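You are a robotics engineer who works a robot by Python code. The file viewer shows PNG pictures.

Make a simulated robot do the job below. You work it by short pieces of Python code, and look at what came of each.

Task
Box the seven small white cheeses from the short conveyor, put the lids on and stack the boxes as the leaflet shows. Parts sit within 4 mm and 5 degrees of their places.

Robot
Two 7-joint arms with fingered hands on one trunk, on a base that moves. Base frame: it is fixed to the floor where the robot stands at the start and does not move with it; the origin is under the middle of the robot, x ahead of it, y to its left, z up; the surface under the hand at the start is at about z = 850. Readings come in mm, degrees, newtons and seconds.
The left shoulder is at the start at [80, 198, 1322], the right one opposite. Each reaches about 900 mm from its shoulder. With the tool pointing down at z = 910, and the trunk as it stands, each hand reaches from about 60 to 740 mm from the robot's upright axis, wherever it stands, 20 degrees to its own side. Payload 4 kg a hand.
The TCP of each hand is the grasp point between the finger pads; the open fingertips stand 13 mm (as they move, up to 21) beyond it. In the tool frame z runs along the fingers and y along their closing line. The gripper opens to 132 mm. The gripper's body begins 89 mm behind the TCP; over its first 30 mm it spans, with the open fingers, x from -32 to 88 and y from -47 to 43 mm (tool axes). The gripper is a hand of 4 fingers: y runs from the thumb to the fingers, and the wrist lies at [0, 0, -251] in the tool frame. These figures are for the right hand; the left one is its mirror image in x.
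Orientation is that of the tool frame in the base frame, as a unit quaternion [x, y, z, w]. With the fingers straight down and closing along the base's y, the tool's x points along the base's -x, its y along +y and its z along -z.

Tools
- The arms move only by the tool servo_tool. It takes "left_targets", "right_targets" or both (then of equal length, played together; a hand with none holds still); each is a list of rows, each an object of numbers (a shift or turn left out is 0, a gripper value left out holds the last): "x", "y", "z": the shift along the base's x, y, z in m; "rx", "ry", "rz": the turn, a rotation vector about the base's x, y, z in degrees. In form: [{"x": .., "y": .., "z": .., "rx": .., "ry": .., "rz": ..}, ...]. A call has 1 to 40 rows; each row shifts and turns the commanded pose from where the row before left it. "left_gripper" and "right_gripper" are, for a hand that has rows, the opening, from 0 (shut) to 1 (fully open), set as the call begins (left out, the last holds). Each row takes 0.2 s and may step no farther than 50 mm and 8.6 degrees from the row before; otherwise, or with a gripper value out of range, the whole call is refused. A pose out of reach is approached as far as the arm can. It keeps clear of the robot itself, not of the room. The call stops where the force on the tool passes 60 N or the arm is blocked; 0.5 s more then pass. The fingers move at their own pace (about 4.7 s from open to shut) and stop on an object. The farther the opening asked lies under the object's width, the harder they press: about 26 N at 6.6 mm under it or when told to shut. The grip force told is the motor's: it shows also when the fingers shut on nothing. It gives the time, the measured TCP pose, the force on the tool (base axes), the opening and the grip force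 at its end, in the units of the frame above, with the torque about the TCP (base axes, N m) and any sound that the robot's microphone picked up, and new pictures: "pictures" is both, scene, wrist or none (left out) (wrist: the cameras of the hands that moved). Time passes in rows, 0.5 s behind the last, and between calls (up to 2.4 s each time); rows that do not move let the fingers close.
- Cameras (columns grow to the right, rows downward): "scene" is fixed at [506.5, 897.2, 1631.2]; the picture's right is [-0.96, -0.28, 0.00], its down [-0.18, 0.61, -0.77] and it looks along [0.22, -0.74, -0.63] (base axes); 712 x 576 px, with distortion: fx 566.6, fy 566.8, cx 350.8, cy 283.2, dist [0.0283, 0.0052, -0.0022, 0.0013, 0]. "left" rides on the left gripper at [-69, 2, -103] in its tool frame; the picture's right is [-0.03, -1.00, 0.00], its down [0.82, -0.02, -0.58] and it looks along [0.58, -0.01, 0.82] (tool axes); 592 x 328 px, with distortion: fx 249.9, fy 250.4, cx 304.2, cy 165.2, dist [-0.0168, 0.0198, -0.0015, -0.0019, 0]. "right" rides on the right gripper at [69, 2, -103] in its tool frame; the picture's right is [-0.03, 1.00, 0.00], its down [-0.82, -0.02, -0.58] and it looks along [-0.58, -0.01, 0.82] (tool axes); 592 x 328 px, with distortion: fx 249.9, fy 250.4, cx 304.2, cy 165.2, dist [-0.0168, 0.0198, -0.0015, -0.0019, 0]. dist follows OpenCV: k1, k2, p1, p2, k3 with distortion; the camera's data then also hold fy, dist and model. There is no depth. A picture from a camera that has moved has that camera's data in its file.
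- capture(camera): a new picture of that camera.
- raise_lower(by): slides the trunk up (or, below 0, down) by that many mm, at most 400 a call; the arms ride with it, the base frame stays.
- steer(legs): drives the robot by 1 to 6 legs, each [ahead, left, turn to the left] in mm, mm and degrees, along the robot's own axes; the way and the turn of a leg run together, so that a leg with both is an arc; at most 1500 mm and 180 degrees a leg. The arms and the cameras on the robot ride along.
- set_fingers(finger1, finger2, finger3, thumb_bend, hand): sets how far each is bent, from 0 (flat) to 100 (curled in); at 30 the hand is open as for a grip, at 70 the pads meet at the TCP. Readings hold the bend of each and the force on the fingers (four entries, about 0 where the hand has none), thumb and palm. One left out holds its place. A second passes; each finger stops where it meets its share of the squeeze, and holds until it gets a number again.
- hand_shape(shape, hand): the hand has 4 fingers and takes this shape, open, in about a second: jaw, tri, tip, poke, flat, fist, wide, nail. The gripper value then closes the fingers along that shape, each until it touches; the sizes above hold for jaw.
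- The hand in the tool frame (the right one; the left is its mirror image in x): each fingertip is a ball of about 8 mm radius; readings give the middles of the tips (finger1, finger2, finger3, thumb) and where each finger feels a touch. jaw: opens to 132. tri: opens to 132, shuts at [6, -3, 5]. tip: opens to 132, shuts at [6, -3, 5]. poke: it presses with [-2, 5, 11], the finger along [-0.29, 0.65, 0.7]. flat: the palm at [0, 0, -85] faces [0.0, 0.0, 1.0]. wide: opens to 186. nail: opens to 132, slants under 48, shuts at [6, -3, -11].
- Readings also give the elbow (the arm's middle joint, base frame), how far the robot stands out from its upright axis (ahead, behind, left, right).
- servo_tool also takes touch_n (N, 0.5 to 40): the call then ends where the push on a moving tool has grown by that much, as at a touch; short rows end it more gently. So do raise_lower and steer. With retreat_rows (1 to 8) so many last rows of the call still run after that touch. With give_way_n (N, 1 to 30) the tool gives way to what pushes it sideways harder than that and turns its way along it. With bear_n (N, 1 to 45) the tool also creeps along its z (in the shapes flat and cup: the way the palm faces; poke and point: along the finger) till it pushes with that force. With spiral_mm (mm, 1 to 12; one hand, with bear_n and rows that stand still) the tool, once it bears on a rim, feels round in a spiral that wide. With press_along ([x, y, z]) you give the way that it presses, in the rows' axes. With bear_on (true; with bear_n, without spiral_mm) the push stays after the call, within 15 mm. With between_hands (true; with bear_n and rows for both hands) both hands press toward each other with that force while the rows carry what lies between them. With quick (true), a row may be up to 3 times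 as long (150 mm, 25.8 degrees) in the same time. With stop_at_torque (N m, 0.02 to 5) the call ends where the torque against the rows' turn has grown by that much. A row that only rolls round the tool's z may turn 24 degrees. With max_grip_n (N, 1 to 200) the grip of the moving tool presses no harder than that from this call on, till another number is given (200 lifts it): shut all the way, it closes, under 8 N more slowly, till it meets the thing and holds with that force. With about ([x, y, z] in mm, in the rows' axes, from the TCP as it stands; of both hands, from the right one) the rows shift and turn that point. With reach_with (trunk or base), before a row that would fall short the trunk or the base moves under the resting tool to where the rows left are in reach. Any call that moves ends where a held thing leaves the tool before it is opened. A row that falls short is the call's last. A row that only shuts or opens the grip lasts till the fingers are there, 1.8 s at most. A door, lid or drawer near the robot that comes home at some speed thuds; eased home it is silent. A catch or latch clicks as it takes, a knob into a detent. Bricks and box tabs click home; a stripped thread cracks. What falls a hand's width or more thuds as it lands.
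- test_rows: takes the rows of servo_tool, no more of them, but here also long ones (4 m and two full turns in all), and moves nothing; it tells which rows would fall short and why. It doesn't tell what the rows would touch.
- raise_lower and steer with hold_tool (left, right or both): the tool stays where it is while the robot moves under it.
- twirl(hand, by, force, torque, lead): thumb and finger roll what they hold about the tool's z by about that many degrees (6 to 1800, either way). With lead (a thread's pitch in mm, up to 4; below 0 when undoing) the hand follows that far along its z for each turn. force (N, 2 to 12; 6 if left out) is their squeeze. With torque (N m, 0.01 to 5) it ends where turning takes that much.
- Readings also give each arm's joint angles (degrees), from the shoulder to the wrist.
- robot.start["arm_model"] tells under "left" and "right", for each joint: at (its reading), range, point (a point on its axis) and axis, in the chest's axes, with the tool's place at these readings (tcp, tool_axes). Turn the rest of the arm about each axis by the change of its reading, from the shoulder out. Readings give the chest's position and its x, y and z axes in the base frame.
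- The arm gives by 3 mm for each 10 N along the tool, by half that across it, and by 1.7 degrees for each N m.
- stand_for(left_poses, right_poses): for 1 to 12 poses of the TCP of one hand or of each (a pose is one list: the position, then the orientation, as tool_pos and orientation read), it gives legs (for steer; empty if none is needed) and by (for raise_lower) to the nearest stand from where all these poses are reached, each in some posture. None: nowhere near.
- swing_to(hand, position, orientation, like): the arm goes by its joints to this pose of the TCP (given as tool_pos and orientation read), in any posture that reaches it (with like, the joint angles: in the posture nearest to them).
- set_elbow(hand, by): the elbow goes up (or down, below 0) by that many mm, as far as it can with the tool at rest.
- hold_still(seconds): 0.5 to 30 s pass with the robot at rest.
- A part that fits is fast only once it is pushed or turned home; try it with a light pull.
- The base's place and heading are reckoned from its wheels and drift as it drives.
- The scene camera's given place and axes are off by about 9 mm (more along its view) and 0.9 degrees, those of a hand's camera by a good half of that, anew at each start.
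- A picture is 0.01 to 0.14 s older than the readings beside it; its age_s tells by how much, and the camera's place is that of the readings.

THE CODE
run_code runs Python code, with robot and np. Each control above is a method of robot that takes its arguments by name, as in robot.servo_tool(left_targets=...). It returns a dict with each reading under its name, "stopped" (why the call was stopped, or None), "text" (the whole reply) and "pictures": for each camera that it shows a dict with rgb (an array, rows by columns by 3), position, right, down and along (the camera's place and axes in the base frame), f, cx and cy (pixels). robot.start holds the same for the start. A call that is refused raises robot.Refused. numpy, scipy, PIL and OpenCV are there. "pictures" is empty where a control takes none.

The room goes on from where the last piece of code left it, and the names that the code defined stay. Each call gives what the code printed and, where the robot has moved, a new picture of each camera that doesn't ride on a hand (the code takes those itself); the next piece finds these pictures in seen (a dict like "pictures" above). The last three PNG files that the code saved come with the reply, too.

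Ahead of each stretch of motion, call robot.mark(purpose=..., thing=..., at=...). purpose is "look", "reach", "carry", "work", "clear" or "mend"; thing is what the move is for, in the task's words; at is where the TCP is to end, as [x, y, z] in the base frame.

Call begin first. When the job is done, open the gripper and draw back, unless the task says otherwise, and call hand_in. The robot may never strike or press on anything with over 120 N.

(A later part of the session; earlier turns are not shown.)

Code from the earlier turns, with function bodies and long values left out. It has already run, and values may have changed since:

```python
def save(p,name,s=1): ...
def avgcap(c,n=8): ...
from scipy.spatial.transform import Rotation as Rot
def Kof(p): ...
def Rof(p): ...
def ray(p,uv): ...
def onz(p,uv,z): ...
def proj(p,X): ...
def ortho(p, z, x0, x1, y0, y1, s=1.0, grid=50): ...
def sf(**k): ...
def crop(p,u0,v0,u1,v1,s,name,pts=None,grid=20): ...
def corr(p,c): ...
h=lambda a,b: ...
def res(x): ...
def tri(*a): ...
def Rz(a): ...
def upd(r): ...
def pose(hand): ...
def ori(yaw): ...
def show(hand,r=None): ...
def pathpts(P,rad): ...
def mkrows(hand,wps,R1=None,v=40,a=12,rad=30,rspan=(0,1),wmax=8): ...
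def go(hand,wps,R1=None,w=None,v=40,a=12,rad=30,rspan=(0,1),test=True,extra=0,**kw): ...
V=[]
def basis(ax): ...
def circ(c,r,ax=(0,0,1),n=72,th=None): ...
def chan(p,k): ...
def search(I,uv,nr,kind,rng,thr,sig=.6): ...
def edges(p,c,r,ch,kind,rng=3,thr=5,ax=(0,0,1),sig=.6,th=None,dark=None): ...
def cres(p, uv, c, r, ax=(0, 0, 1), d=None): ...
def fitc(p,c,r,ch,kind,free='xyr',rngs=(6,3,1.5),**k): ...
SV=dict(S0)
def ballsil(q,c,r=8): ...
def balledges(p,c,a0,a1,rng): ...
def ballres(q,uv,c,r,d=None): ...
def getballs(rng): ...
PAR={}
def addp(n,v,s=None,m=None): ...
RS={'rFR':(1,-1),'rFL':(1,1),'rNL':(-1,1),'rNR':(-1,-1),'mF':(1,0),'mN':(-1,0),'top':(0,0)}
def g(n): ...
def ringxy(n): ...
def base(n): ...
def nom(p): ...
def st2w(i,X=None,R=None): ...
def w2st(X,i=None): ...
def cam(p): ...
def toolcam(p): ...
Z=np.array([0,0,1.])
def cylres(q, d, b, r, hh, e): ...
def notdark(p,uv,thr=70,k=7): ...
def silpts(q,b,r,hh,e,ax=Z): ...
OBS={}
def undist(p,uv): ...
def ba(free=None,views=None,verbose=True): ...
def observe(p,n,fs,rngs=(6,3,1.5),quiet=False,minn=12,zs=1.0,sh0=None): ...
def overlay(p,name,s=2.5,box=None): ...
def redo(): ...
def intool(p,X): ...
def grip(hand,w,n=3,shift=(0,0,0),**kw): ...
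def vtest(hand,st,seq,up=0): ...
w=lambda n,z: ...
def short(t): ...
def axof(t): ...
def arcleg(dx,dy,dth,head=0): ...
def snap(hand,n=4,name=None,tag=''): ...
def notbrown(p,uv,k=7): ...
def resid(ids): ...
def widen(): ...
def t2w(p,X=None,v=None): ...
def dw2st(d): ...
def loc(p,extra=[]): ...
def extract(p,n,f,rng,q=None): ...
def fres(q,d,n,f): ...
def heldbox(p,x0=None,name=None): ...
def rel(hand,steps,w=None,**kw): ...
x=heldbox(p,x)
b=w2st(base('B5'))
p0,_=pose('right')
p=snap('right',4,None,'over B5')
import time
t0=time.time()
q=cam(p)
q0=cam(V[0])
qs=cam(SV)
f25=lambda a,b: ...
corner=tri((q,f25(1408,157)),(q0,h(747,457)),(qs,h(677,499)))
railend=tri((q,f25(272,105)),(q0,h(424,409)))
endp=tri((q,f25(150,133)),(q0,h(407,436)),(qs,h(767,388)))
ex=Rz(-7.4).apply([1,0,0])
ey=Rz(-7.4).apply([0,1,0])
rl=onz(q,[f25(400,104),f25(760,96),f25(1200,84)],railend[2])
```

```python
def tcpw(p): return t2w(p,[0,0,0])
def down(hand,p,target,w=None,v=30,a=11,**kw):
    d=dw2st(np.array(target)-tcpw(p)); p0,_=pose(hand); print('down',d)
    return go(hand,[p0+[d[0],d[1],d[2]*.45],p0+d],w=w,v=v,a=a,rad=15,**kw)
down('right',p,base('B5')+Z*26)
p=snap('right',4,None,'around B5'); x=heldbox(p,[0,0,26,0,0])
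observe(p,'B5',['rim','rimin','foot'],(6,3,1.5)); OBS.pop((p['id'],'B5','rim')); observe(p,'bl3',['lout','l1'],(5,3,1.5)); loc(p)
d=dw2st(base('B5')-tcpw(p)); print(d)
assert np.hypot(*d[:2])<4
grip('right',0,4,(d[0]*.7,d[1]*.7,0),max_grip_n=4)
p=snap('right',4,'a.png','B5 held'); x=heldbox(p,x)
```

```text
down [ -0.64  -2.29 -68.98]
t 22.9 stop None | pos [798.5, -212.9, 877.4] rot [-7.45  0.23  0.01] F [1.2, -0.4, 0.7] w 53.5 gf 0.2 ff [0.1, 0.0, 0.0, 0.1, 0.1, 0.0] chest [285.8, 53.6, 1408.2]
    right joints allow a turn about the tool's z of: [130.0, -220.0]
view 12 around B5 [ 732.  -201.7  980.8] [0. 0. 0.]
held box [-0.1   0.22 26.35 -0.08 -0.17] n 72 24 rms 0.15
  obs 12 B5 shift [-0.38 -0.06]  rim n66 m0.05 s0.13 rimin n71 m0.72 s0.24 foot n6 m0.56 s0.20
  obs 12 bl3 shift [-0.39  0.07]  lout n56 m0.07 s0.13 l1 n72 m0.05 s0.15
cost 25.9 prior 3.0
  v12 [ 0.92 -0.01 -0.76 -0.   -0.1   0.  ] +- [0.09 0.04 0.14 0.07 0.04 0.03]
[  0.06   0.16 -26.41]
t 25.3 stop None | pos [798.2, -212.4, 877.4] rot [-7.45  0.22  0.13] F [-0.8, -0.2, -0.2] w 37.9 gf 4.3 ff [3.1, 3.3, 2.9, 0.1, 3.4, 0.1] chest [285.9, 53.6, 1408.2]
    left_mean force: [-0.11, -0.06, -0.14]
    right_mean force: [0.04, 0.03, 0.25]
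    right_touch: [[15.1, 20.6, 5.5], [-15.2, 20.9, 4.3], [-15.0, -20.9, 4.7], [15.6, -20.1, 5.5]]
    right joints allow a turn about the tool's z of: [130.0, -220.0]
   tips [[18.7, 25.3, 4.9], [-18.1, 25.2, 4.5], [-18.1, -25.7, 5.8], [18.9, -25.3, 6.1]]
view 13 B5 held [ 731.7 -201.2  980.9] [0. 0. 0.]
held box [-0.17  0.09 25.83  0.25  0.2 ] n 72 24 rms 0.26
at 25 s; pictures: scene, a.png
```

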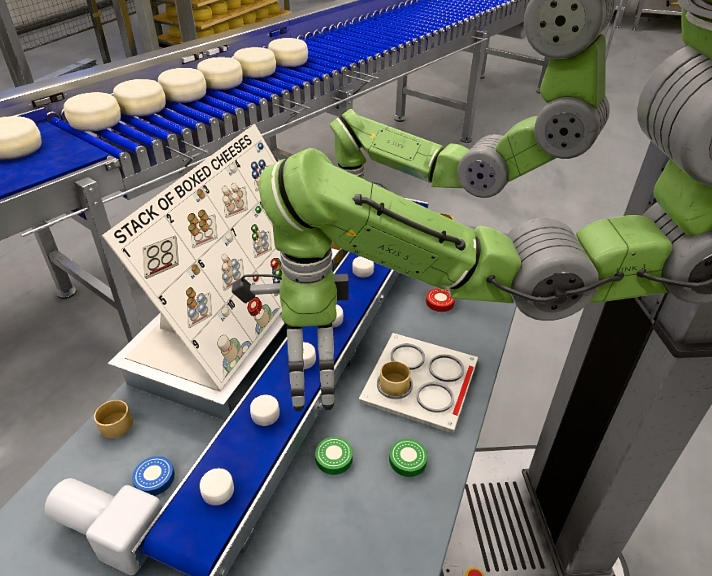

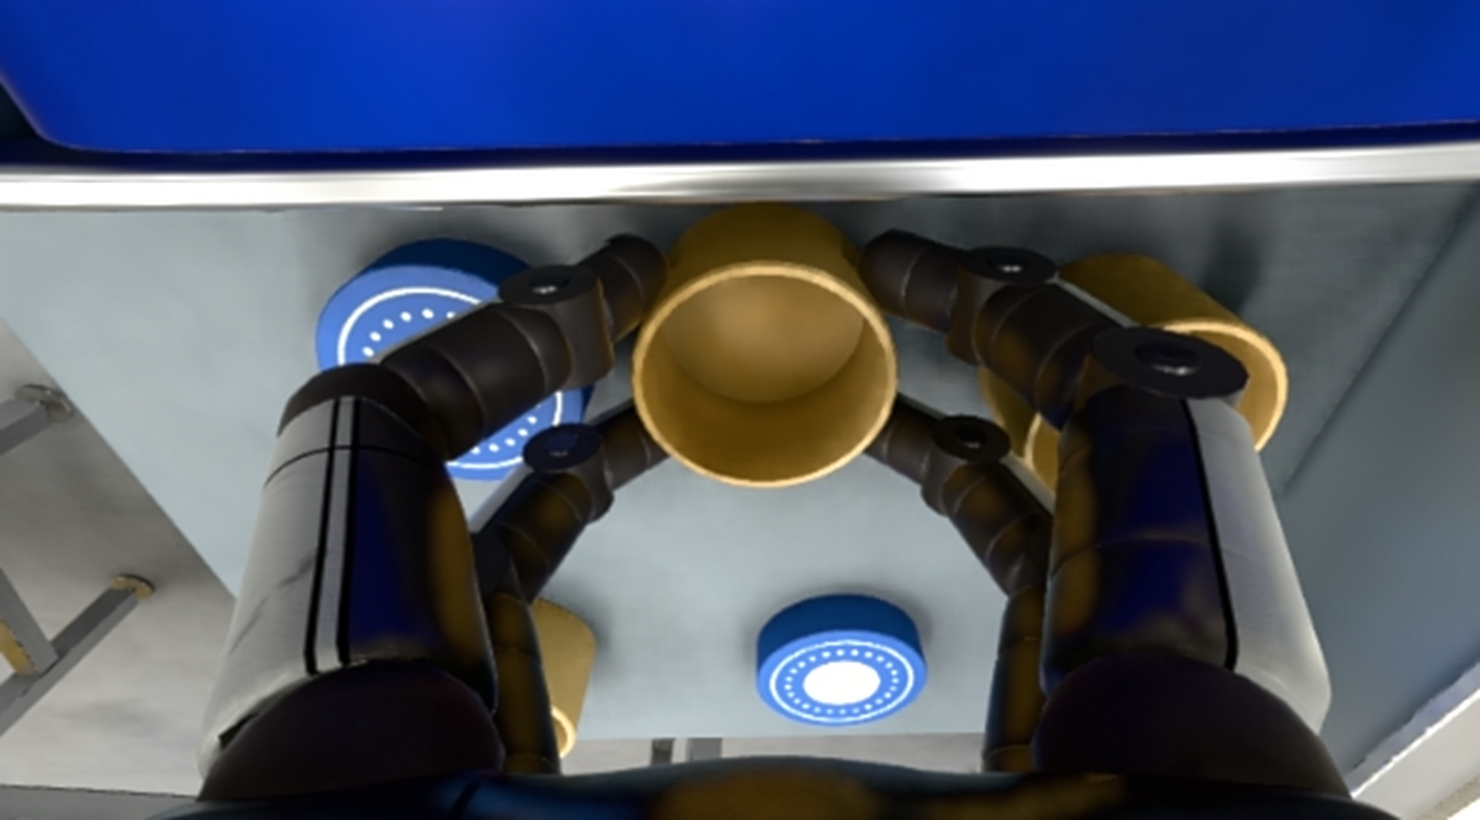

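```python
ZOF={}
def base(n):
    if n in RS: return np.r_[ringxy(n),g('zp')]
    x=PAR[n]
    if n in ZOF: return np.r_[x[:2],ZOF[n]()+(x[2] if len(x)>2 else 0)]
    return np.r_[x,g('zc') if n[0]=='c' else g('zt')]
def placed(n,xy,zf,s=2): addp(n,xy,[s,s]); ZOF[n]=zf
placed('kFL',ringxy('rFL'),lambda:g('zp'))
def obsbox(p,n,rngs=(5,3,1.5),foot=False):
    sh=observe(p,n,['rim','rimin']+(['foot'] if foot else []),rngs); OBS.pop((p['id'],n,'rim'),None); return sh
def obslid(p,n,rngs=(5,3,1.5)): return observe(p,n,['lout','l1'],rngs)
def obsring(p,n,rngs=(5,3,1.5)): return observe(p,n,['rin','rout'],rngs)
T=w2st(base('rNL'))+Z*(26+14); p0,_=pose('right')
robot.mark(purpose='carry',thing='box',at=list((T-Z*14).round()))
go('right',[[p0[0]+2,p0[1],995],[720,0,995],[T[0],T[1],975],T],ori(-7.5),rad=45,v=45,a=13)
p=snap('right',4,None,'B5 low'); x=heldbox(p,x)
obsring(p,'rNR'); obsring(p,'rFR'); obsbox(p,'kFL'); obslid(p,'g1'); obslid(p,'g2'); loc(p,['kFL'])
print('to go',base('rNL')-t2w(p,x[:3]),t2w(p,v=axof(x[3:]))*57.3, base('kFL')-base('rFL')); overlay(p,'a.png'); resid([p['id']])
```

```text
t 30.2 stop None | pos [530.4, 233.1, 900.8] rot [-7.34  0.12 -0.11] F [-0.5, -0.2, 0.5] w 36.7 gf 3.7 ff [2.8, 3.2, 3.7, 0.0, 3.3, 0.0] chest [284.6, 55.3, 1409.5]
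    right_touch: [[14.8, 20.9, 4.7], [-15.2, 22.0, 5.4], [-15.4, -21.2, 4.4], [14.8, -21.4, 5.0]]
    right joints allow a turn about the tool's z of: [50.0, -310.0]
view 14 B5 low [ 461.3  245.2 1005.3] [0. 0. 0.]
held box [-0.5   0.3  25.86 -0.63 -0.5 ] n 72 26 rms 0.16
  obs 14 rNR shift [ 0.28 -1.05]  rin n28 m0.04 s0.17 rout n11 m0.06 s0.36
  obs 14 rFR shift [-0.39  3.11]  rin n9 m-0.26 s0.31 rout n4 m-0.91 s0.26
  obs 14 kFL shift [ 1.92 -1.46]  rim n55 m0.18 s0.15 rimin n65 m0.49 s0.30
  obs 14 g1 shift [ 0.11 -0.4 ]  lout n32 m-0.04 s0.06 l1 n52 m-0.02 s0.31
  no 14 g2 lout 10
cost 120.7 prior 2.8
  v14 [-0.32  0.26 -0.48  0.08 -0.   -0.06] +- [0.1  0.14 0.13 0.06 0.07 0.04]
  kFL [602.69 219.89] +- [0.18 0.15]
to go [ -0.73  -2.61 -14.14] [-0.61 -0.57 57.29] [ 1.05 -1.24  0.  ]
(14, 'rNR', 'rin') 28 m 0.16 s 0.38
(14, 'rNR', 'rout') 11 m 0.46 s 0.42
(14, 'rFR', 'rin') 9 m 0.70 s 2.89
(14, 'rFR', 'rout') 4 m -0.40 s 0.88
(14, 'kFL', 'rimin') 65 m 0.28 s 0.24
(14, 'g1', 'lout') 32 m -0.18 s 0.25
(14, 'g1', 'l1') 52 m 0.00 s 0.05
at 30 s; pictures: scene, a.png
```

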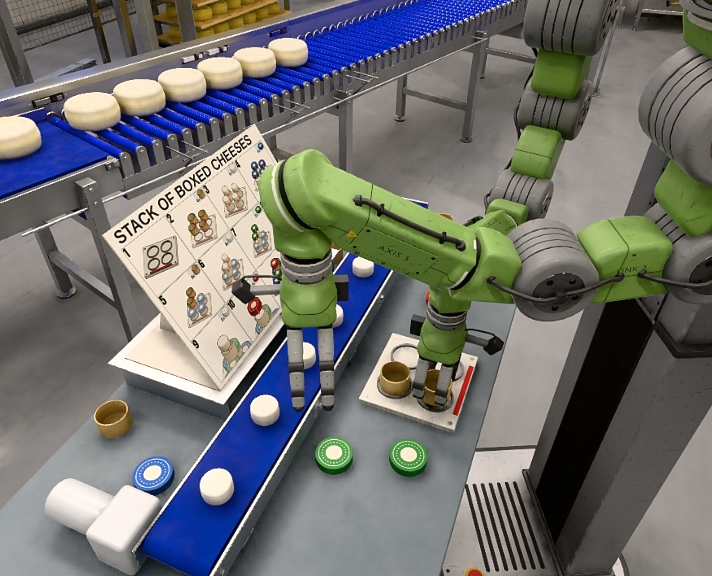

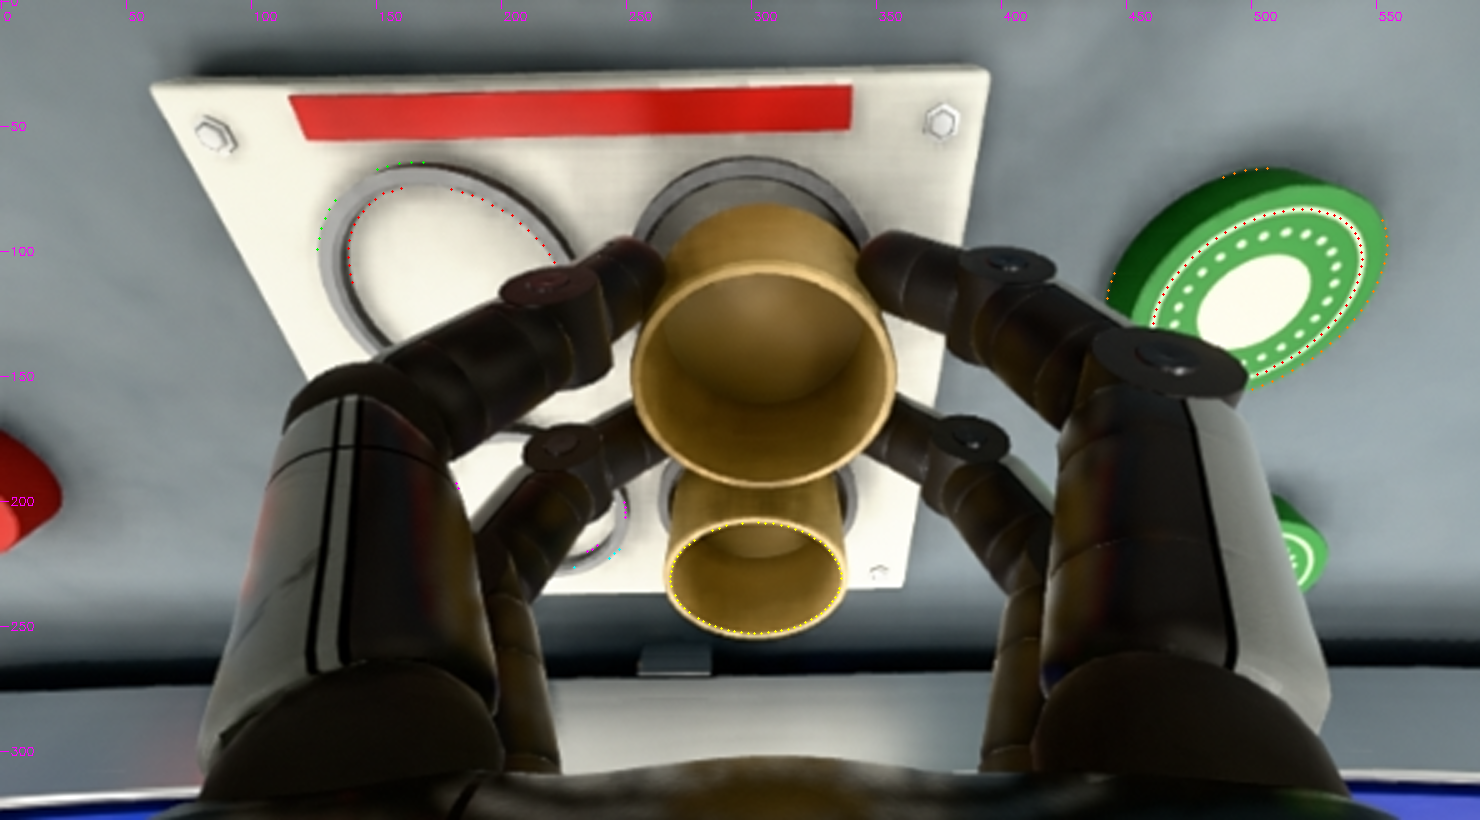

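```python
def prune(p,nmin=14):
    for k in [k for k in OBS if k[0]==p['id'] and len(OBS[k][1])<nmin]: OBS.pop(k)
def loc(p,extra=[]):
    prune(p); widen(); ba(free=['v%d'%p['id']]+extra,views=[p['id']])
loc(p,['kFL']); ba(verbose=['right','st1','v14','zp','kFL','plate'])
d=dw2st(base('rNL')-t2w(p,x[:3])); print(d,base('kFL')-base('rFL'))
def setdown(hand,d,over=.8,tn=3,rot=(0,0,0),**kw):
    h_=-d[2]+over; st=[(d[0],d[1],-h_*.4)+tuple(rot),(0,0,-h_*.3),(0,0,-h_*.2),(0,0,-h_*.1)]
    return rel(hand,st,touch_n=tn,**kw)
setdown('right',d)
p=snap('right',4,None,'B5 down'); x=heldbox(p,x)
obsring(p,'rNR'); obsbox(p,'kFL'); obslid(p,'g1'); loc(p)
d=dw2st(base('rNL')-t2w(p,x[:3])); print('to go',d,t2w(p,v=axof(x[3:]))*57.3); overlay(p,'a.png')
```

```text
cost 24.3 prior 2.4
  v14 [-0.09  0.53 -0.78  0.08  0.02 -0.02] +- [0.12 0.15 0.14 0.06 0.07 0.05]
  kFL [602.55 220.28] +- [0.2  0.17]
cost 418.3 prior 45.7
  right [-1.33  4.93 -4.38 -0.57  0.27  0.12] +- [0.21 0.27 0.67 0.04 0.06 0.07]
  zp [861.6] +- [0.74]
  plate [559.98 189.21  -7.52] +- [0.61 0.52 0.12]
  st1 [-1.   -0.39  0.3 ] +- [0.7  0.64 0.07]
  kFL [602.24 220.22] +- [0.7  0.58]
  v14 [-0.1   0.37 -0.56  0.05 -0.02  0.  ] +- [0.52 0.51 0.34 0.07 0.07 0.06]
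[ -1.02  -2.82 -13.55] [ 0.76 -0.85  0.  ]
t 31.7 stop stopped in row 4 (right hand): the force on the tool changed by as much as was asked; the commanded pose now lies on the row's line, as far along as the tool got | pos [529.7, 230.3, 887.2] rot [-7.34  0.12 -0.11] F [-0.2, 0.9, 2.1] w 36.3 gf 3.6 ff [3.4, 3.5, 3.2, 0.1, 4.1, 0.0] chest [284.5, 55.3, 1409.5]
    right_touch: [[15.3, 20.9, 4.7], [-14.6, 20.8, 5.1], [-14.8, -20.9, 5.2], [15.3, -20.7, 5.4]]
    right joints allow a turn about the tool's z of: [50.0, -310.0]
    stopped in row 4 (right hand): the force on the tool changed by as much as was asked; the commanded pose now lies on the row's line, as far along as the tool got
view 15 B5 down [460.9 240.2 991.6] [0. 0. 0.]
held box [-0.49  0.29 25.89 -0.31 -0.21] n 72 26 rms 0.16
  obs 15 rNR shift [-0.38 -0.07]  rin n25 m-0.01 s0.12 rout n16 m0.18 s0.30
  obs 15 kFL shift [-0.48 -0.02]  rim n48 m-0.03 s0.13 rimin n67 m0.03 s0.19
  obs 15 g1 shift [-0.91 -0.74]  lout n39 m-0.17 s0.13 l1 n53 m-0.01 s0.31
cost 23.7 prior 1.4
  v15 [ 0.41  0.09  0.08  0.08 -0.   -0.04] +- [0.09 0.08 0.09 0.04 0.06 0.04]
to go [-1.02  1.32 -0.55] [-0.33 -0.3  57.3 ]
at 32 s; pictures: scene, a.png
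```

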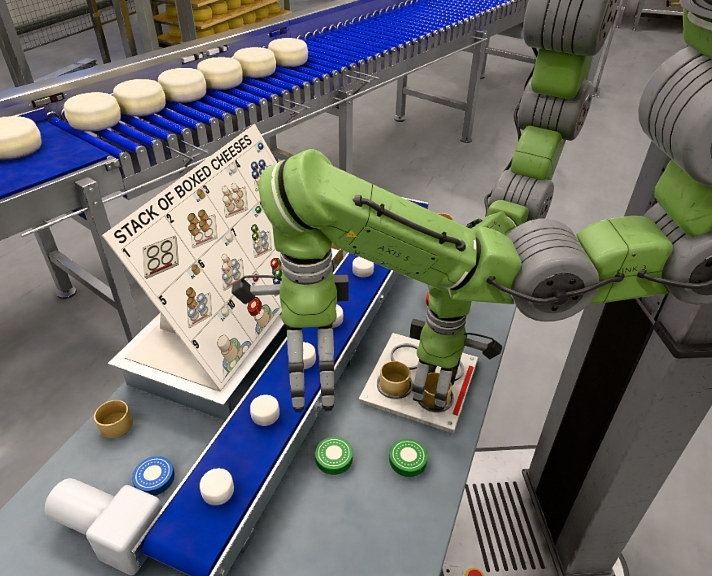

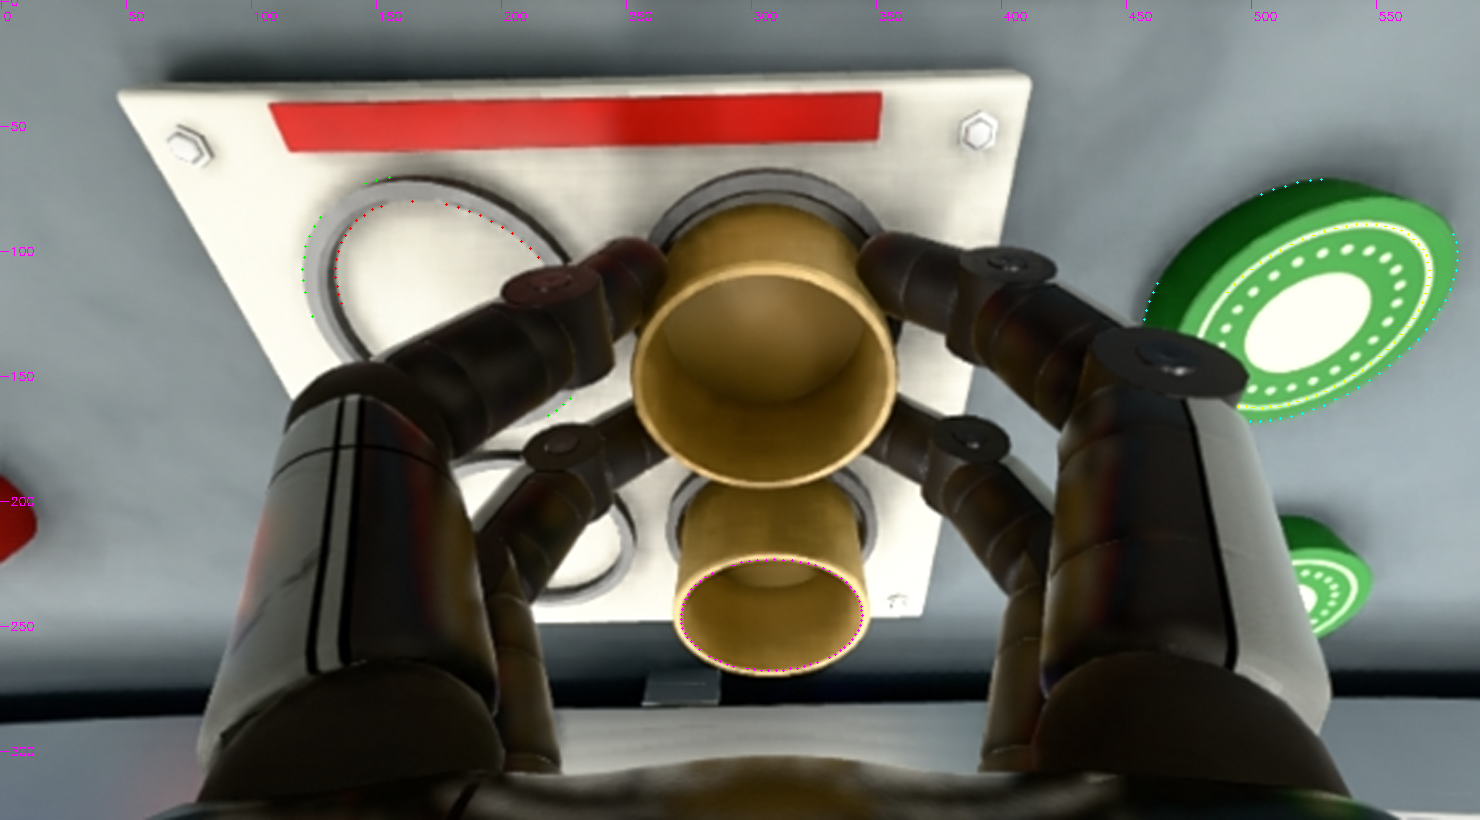

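```python
robot.mark(purpose='clear',thing='box',at=[529,231,930])
rel('right',[(-.6,.8,0),(0,0,0)],w=52)
placed('kNL',ringxy('rNL'),lambda:g('zp'))
b=w2st(base('B4')); p0,_=pose('right')
TILT=Rot.from_rotvec(np.radians(10)*ex); Rt=TILT*ori(-7.4); print('wrist dir',Rt.apply([0,0,-1]))
robot.mark(purpose='reach',thing='box',at=list((b+Z*24).round()))
go('right',[[p0[0],p0[1],975],[710,0,985],b+[-15,-8,135],b+[0,-2,90]],Rt,rad=45,v=45,a=13,rspan=(.25,.85),extra=1)
p=snap('right',4,None,'over B4')
obsbox(p,'B4',foot=True); obslid(p,'bl2'); obslid(p,'bl3')
loc(p); overlay(p,'a.png'); resid([p['id']]); print(base('B4')-tcpw(p))
```

```text
t 33.1 stop None | pos [529.4, 230.7, 887.7] rot [-7.34  0.12 -0.11] F [0.3, -0.5, -0.1] w 51.5 gf 0.0 ff [0.1, 0.0, 0.0, 0.0, 0.0, 0.0] chest [284.7, 55.2, 1409.5]
    right joints allow a turn about the tool's z of: [50.0, -310.0]
wrist dir [-0.02 -0.17  0.98]
t 37.5 stop None | pos [825.6, -138.7, 939.9] rot [-7.58 -1.47 10.02] F [-1.0, -0.1, 0.3] w 52.0 gf 0.1 ff [0.0, 0.1, 0.0, 0.1, 0.0, 0.1] chest [284.7, 54.5, 1412.3]
    right joints allow a turn about the tool's z of: [140.0, -220.0]
view 16 over B4 [ 754.7 -145.  1042. ] [0. 0. 0.]
  obs 16 B4 shift [0.54 0.93]  rim n70 m-0.07 s0.09 rimin n72 m-0.00 s0.19 foot n21 m0.28 s0.08
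  obs 16 bl2 shift [0.62 0.11]  lout n42 m-0.03 s0.05 l1 n72 m-0.05 s0.23
  obs 16 bl3 shift [ 0.49 -0.36]  lout n39 m-0.03 s0.09 l1 n55 m0.05 s0.13
cost 163.6 prior 13.5
  v16 [-0.63 -0.83 -0.26  0.26 -0.05  0.1 ] +- [0.08 0.09 0.14 0.06 0.04 0.03]
(16, 'B4', 'rimin') 72 m -0.06 s 0.76
(16, 'B4', 'foot') 21 m 0.26 s 0.26
(16, 'bl2', 'lout') 42 m -0.15 s 0.20
(16, 'bl2', 'l1') 72 m -0.18 s 0.16
(16, 'bl3', 'lout') 39 m -0.24 s 0.21
(16, 'bl3', 'l1') 55 m -0.15 s 0.30
[ -1.11   3.64 -89.51]
at 37 s; pictures: scene, a.png
```

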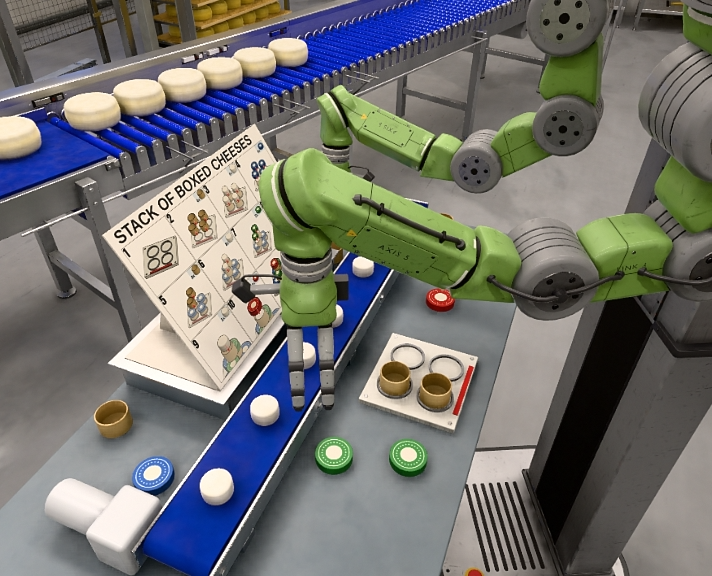

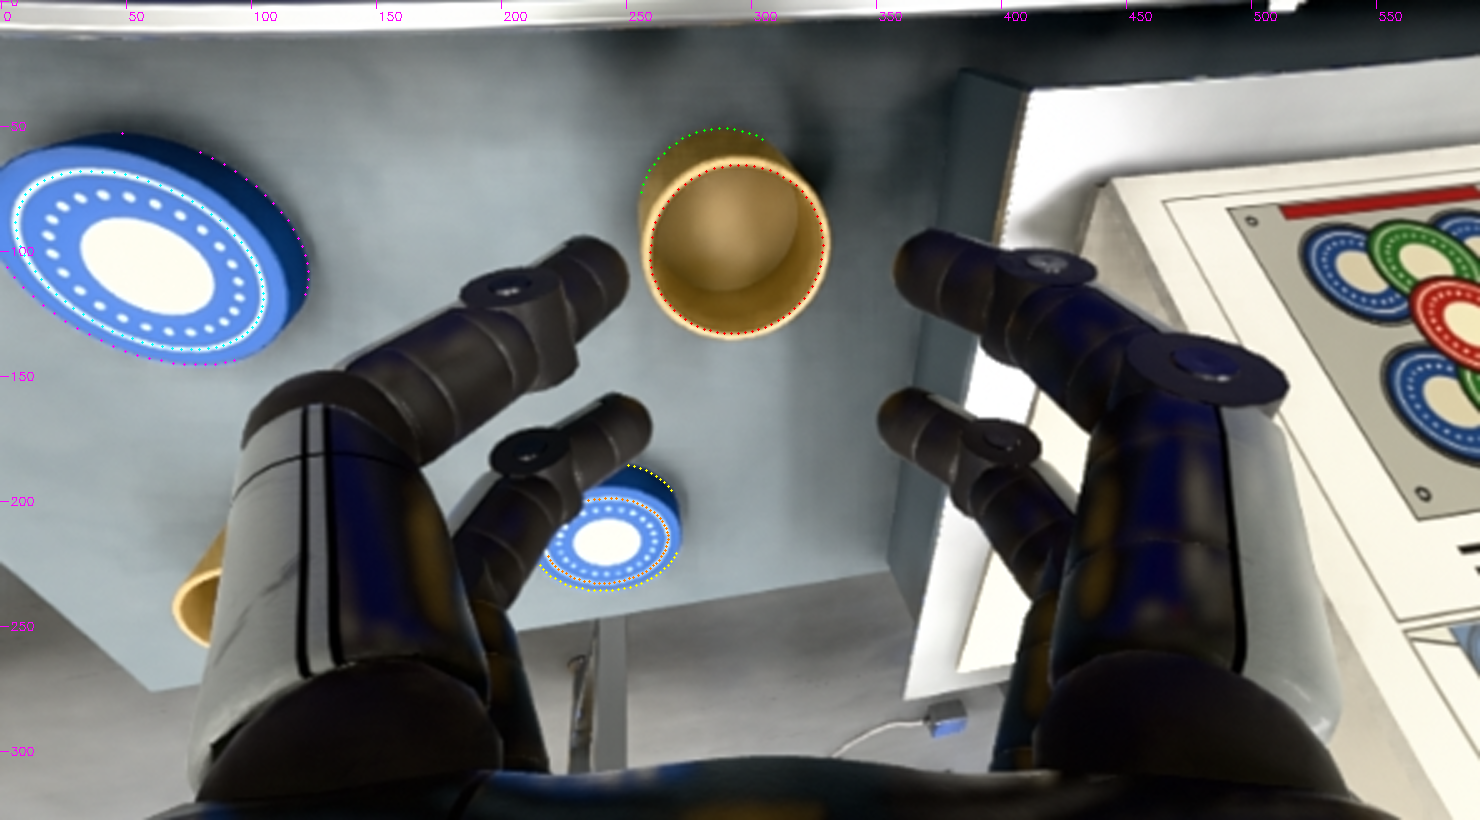

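```python
ba(verbose=['right','st1','v16','B4','bl2']); resid([16])
q=cam(p); corner=tri((cam(V[11]),f25(1408,157)),(q,f25(1031,91)),(cam(V[0]),h(747,457))); print(corner,(corner-base('B4'))@ey,(onz(q,f25(1022,92),corner[2]-4)-base('B4'))@ey)
d=dw2st(base('B4')+Z*24-1.2*ey-tcpw(p)); print(d)
rel('right',[(d[0],0,-14),(0,d[1]/2,-17),(0,d[1]/2,-17),(0,0,d[2]+48+5),(0,0,-5)],touch_n=5)
p=snap('right',4,None,'around B4'); x=heldbox(p,[0,-3,24,-10,0],'b.png')
obsbox(p,'B4',foot=True); obslid(p,'bl3'); obslid(p,'bl2'); loc(p); overlay(p,'a.png')
print(dw2st(base('B4')-tcpw(p)),intool(p,base('B4')))
```

```text
cost 520.9 prior 54.0
  right [-1.33  5.02 -4.38 -0.53  0.27  0.12] +- [0.2  0.27 0.67 0.04 0.06 0.07]
  B4 [ 824.54 -134.34] +- [0.75 0.68]
  bl2 [ 801.7  -284.67] +- [0.84 0.73]
  st1 [-1.18 -0.45  0.31] +- [0.66 0.6  0.07]
  v16 [-0.42 -0.62 -0.28  0.15  0.    0.06] +- [0.5  0.51 0.33 0.06 0.05 0.05]
(16, 'B4', 'rimin') 72 m -0.08 s 0.47
(16, 'B4', 'foot') 21 m 0.19 s 0.15
(16, 'bl2', 'lout') 42 m -0.08 s 0.20
(16, 'bl2', 'l1') 72 m -0.11 s 0.10
(16, 'bl3', 'lout') 39 m -0.17 s 0.13
(16, 'bl3', 'l1') 55 m -0.08 s 0.19
[788.52 -71.23 918.63] 57.93838721282534 57.626129864657976
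[ -1.34   2.51 -65.46]
t 40.5 stop None | pos [822.4, -136.7, 876.0] rot [-7.58 -1.47 10.02] F [0.1, 0.4, 0.5] w 52.0 gf 0.0 ff [0.0, 0.0, 0.1, 0.0, 0.2, 0.0] chest [284.8, 54.5, 1412.3]
    right joints allow a turn about the tool's z of: [120.0, -220.0]
view 17 around B4 [ 752.3 -141.5  977.5] [0. 0. 0.]
held box [-1.38 -2.55 25.26  7.05  0.27] n 8 26 rms 0.1
  obs 17 B4 shift [0.5  0.99]  rim n67 m-0.17 s0.14 rimin n71 m0.19 s0.28 foot n11 m0.21 s0.08
  obs 17 bl3 shift [0.11 0.46]  lout n48 m-0.05 s0.10 l1 n58 m-0.05 s0.08
  obs 17 bl2 shift [0.36 1.11]  lout n23 m-0.03 s0.10 l1 n26 m-0.26 s0.21
cost 48.8 prior 4.7
  v17 [-0.41 -0.94 -0.08  0.06 -0.08  0.12] +- [0.07 0.04 0.1  0.05 0.03 0.03]
[  1.72   1.21 -25.39] [-1.48 -3.12 25.24]
at 40 s; pictures: scene, b.png, a.png
```

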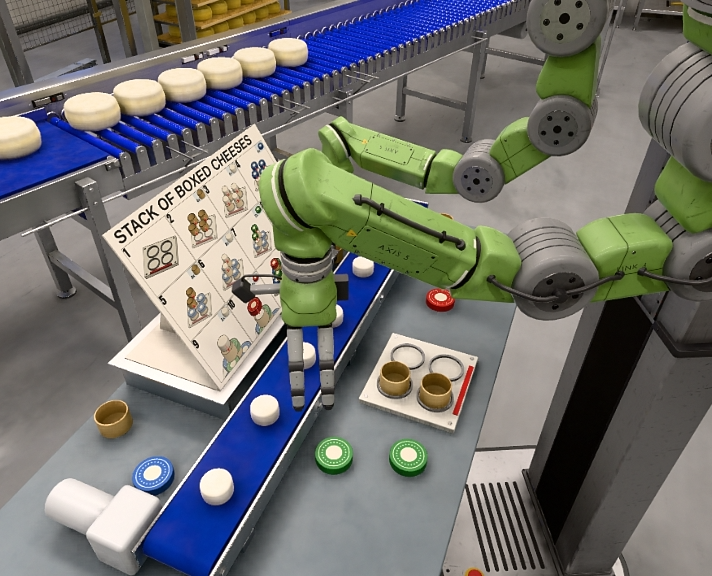

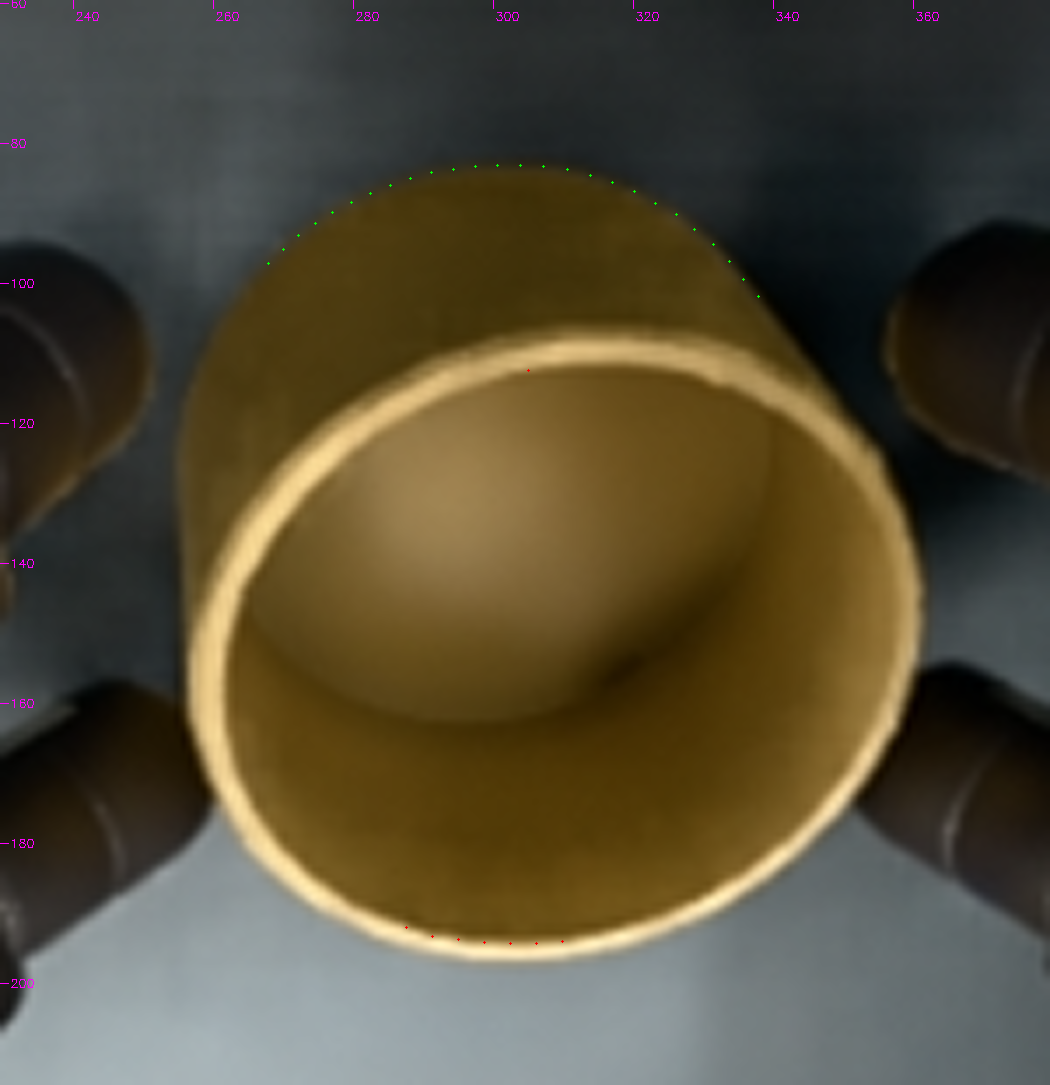

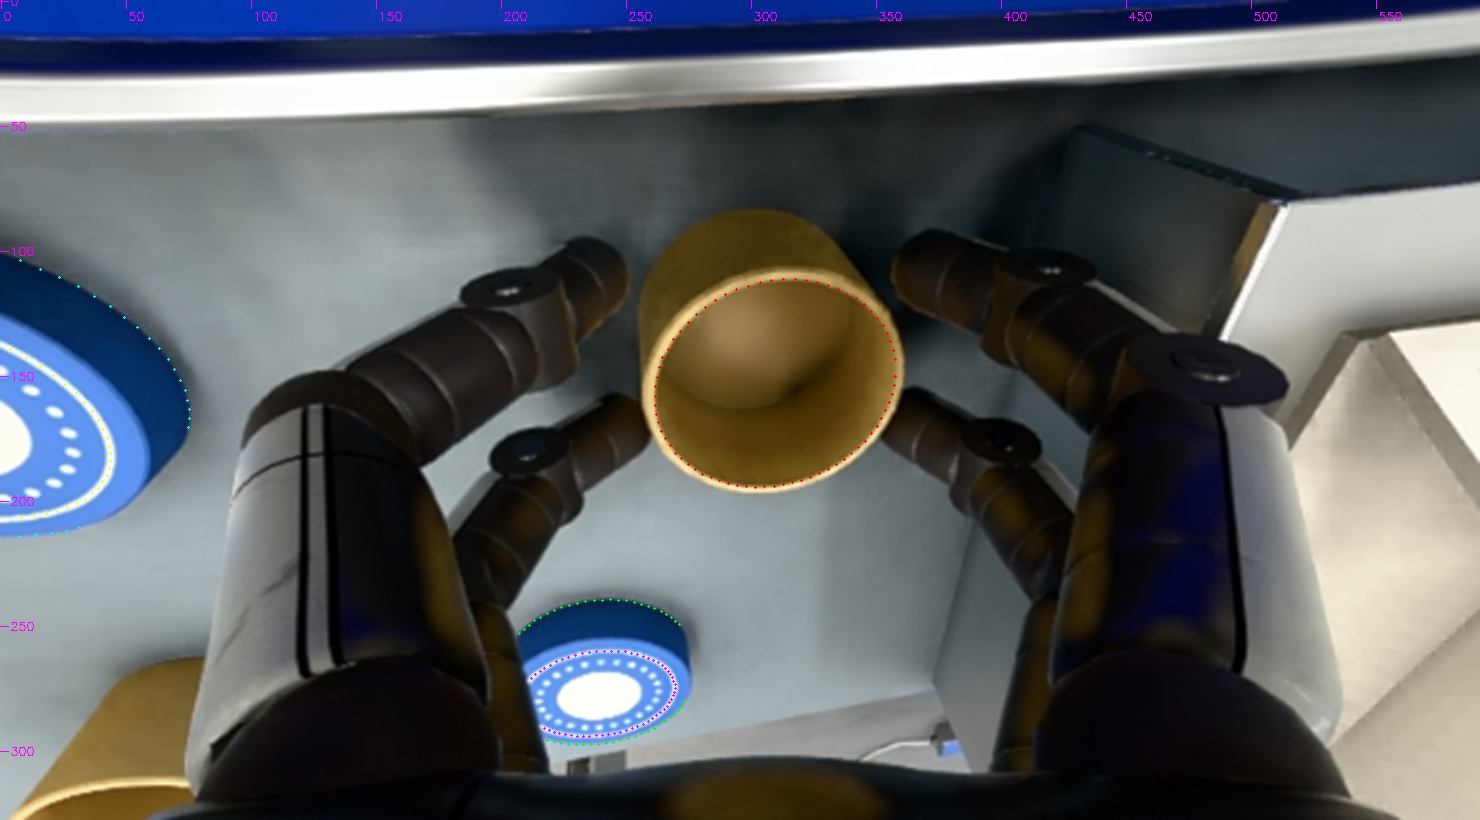

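```python
x=heldbox(p,[-1.5,-3,25,10,0])
grip('right',0,3,(1.2,0,-1),max_grip_n=4)
p=snap('right',4,'a.png','B4 held'); x=heldbox(p,[0,-3,24,10,0]); print(t2w(p,v=axof(x[3:]))*57.3)
```

```text
held box [-1.31 -2.91 25.06  9.98  0.15] n 72 26 rms 0.12
t 41.5 stop None | pos [823.0, -136.2, 874.6] rot [-7.58 -1.47 10.02] F [-0.2, 0.2, -0.7] w 37.6 gf 3.8 ff [1.8, 1.6, 1.5, 0.1, 1.7, 0.1] chest [284.6, 54.5, 1412.3]
    left_mean force: [-0.09, -0.38, -0.02]
    right_mean force: [0.02, -0.03, -0.11]
    right_touch: [[14.3, 21.9, 3.7], [-15.4, 22.1, 4.0], [-14.2, -21.3, 6.0], [15.0, -20.2, 5.9]]
    right joints allow a turn about the tool's z of: [120.0, -220.0]
   tips [[17.7, 27.7, 4.7], [-17.9, 28.5, 5.6], [-18.1, -26.8, 5.2], [19.3, -27.2, 5.0]]
view 18 B4 held [ 752.5 -143.   976.8] [0. 0. 0.]
held box [-0.11 -2.49 23.32  9.7   0.27] n 72 26 rms 0.12
[ 0.03 -0.55 57.3 ]
at 41 s; pictures: scene, a.png
```

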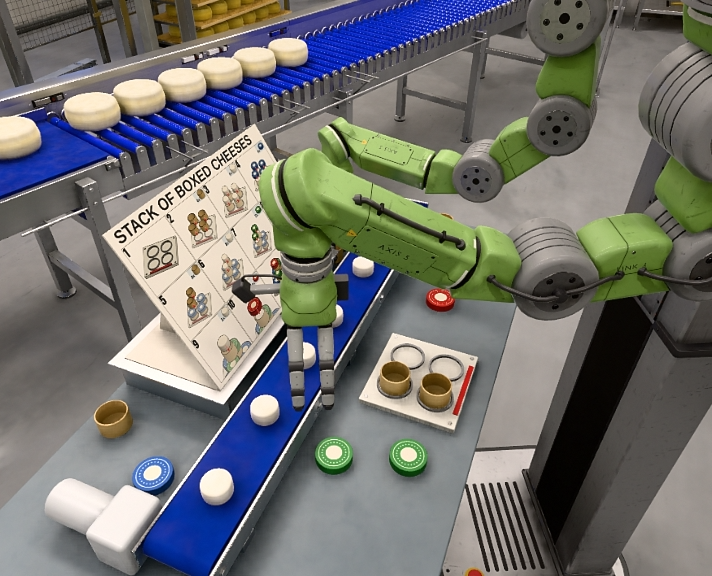

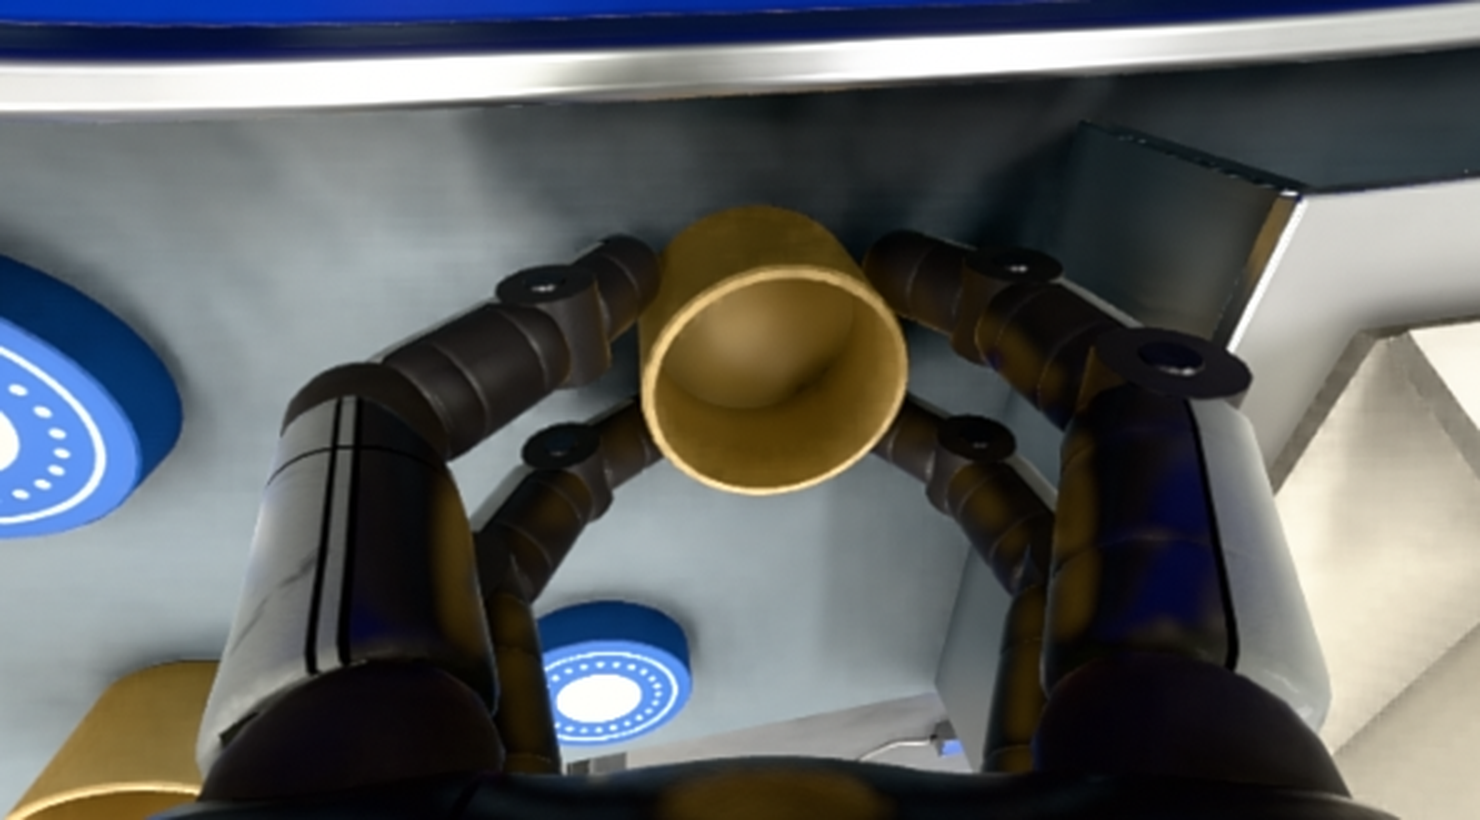

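```python
p0,_=pose('right'); off=tcpw(p)-t2w(p,x[:3])
T=w2st(base('rFR'))+off+Z*18
robot.mark(purpose='carry',thing='box',at=list((T-Z*18).round()))
go('right',[[p0[0],p0[1]-4,1000],[710,0,995],[T[0],T[1],975],T],None,rad=40,v=45,a=13,extra=1)
p=snap('right',4,None,'B4 low'); x=heldbox(p,x)
obsring(p,'rNR'); obsbox(p,'kNL'); obsbox(p,'kFL'); obslid(p,'red'); loc(p,['kNL'])
print('to go',base('rFR')-t2w(p,x[:3]),t2w(p,v=axof(x[3:]))*57.3, base('kNL')-base('rNL')); overlay(p,'a.png'); resid([p['id']])
```

```text
t 45.1 stop None | pos [591.7, 149.0, 901.6] rot [-7.59 -1.47  9.91] F [-0.2, -0.7, 0.6] w 38.2 gf 3.4 ff [3.2, 3.1, 2.9, 0.1, 3.3, 0.0] chest [285.3, 53.7, 1414.2]
    right_touch: [[14.4, 22.6, 3.9], [-15.4, 22.2, 3.7], [-15.6, -22.2, 6.0], [15.1, -20.3, 6.1]]
    right joints allow a turn about the tool's z of: [60.0, -290.0]
view 19 B4 low [ 522.   141.1 1004.7] [0. 0. 0.]
held box [ 0.12 -2.31 22.54  8.99  0.88] n 67 26 rms 0.19
  no 19 rNR rin 6
  obs 19 kNL shift [0.87 0.11]  rim n23 m0.04 s0.18 rimin n23 m1.02 s0.25
  obs 19 kFL shift [0.3  1.69]  rim n36 m-0.07 s0.19 rimin n37 m0.47 s0.24
  no 19 red lout 1
cost 16.6 prior 3.0
  v19 [ 0.27 -1.15 -0.66 -0.01  0.   -0.01] +- [0.21 0.22 0.31 0.08 0.08 0.08]
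  kNL [529.46 229.11] +- [0.15 0.2 ]
to go [ -0.19  -1.09 -17.35] [ 0.57 -1.27 57.28] [ 1.57 -1.64  0.  ]
(19, 'kNL', 'rimin') 23 m 0.01 s 0.18
(19, 'kFL', 'rimin') 37 m 0.01 s 0.13
at 45 s; pictures: scene, a.png
```

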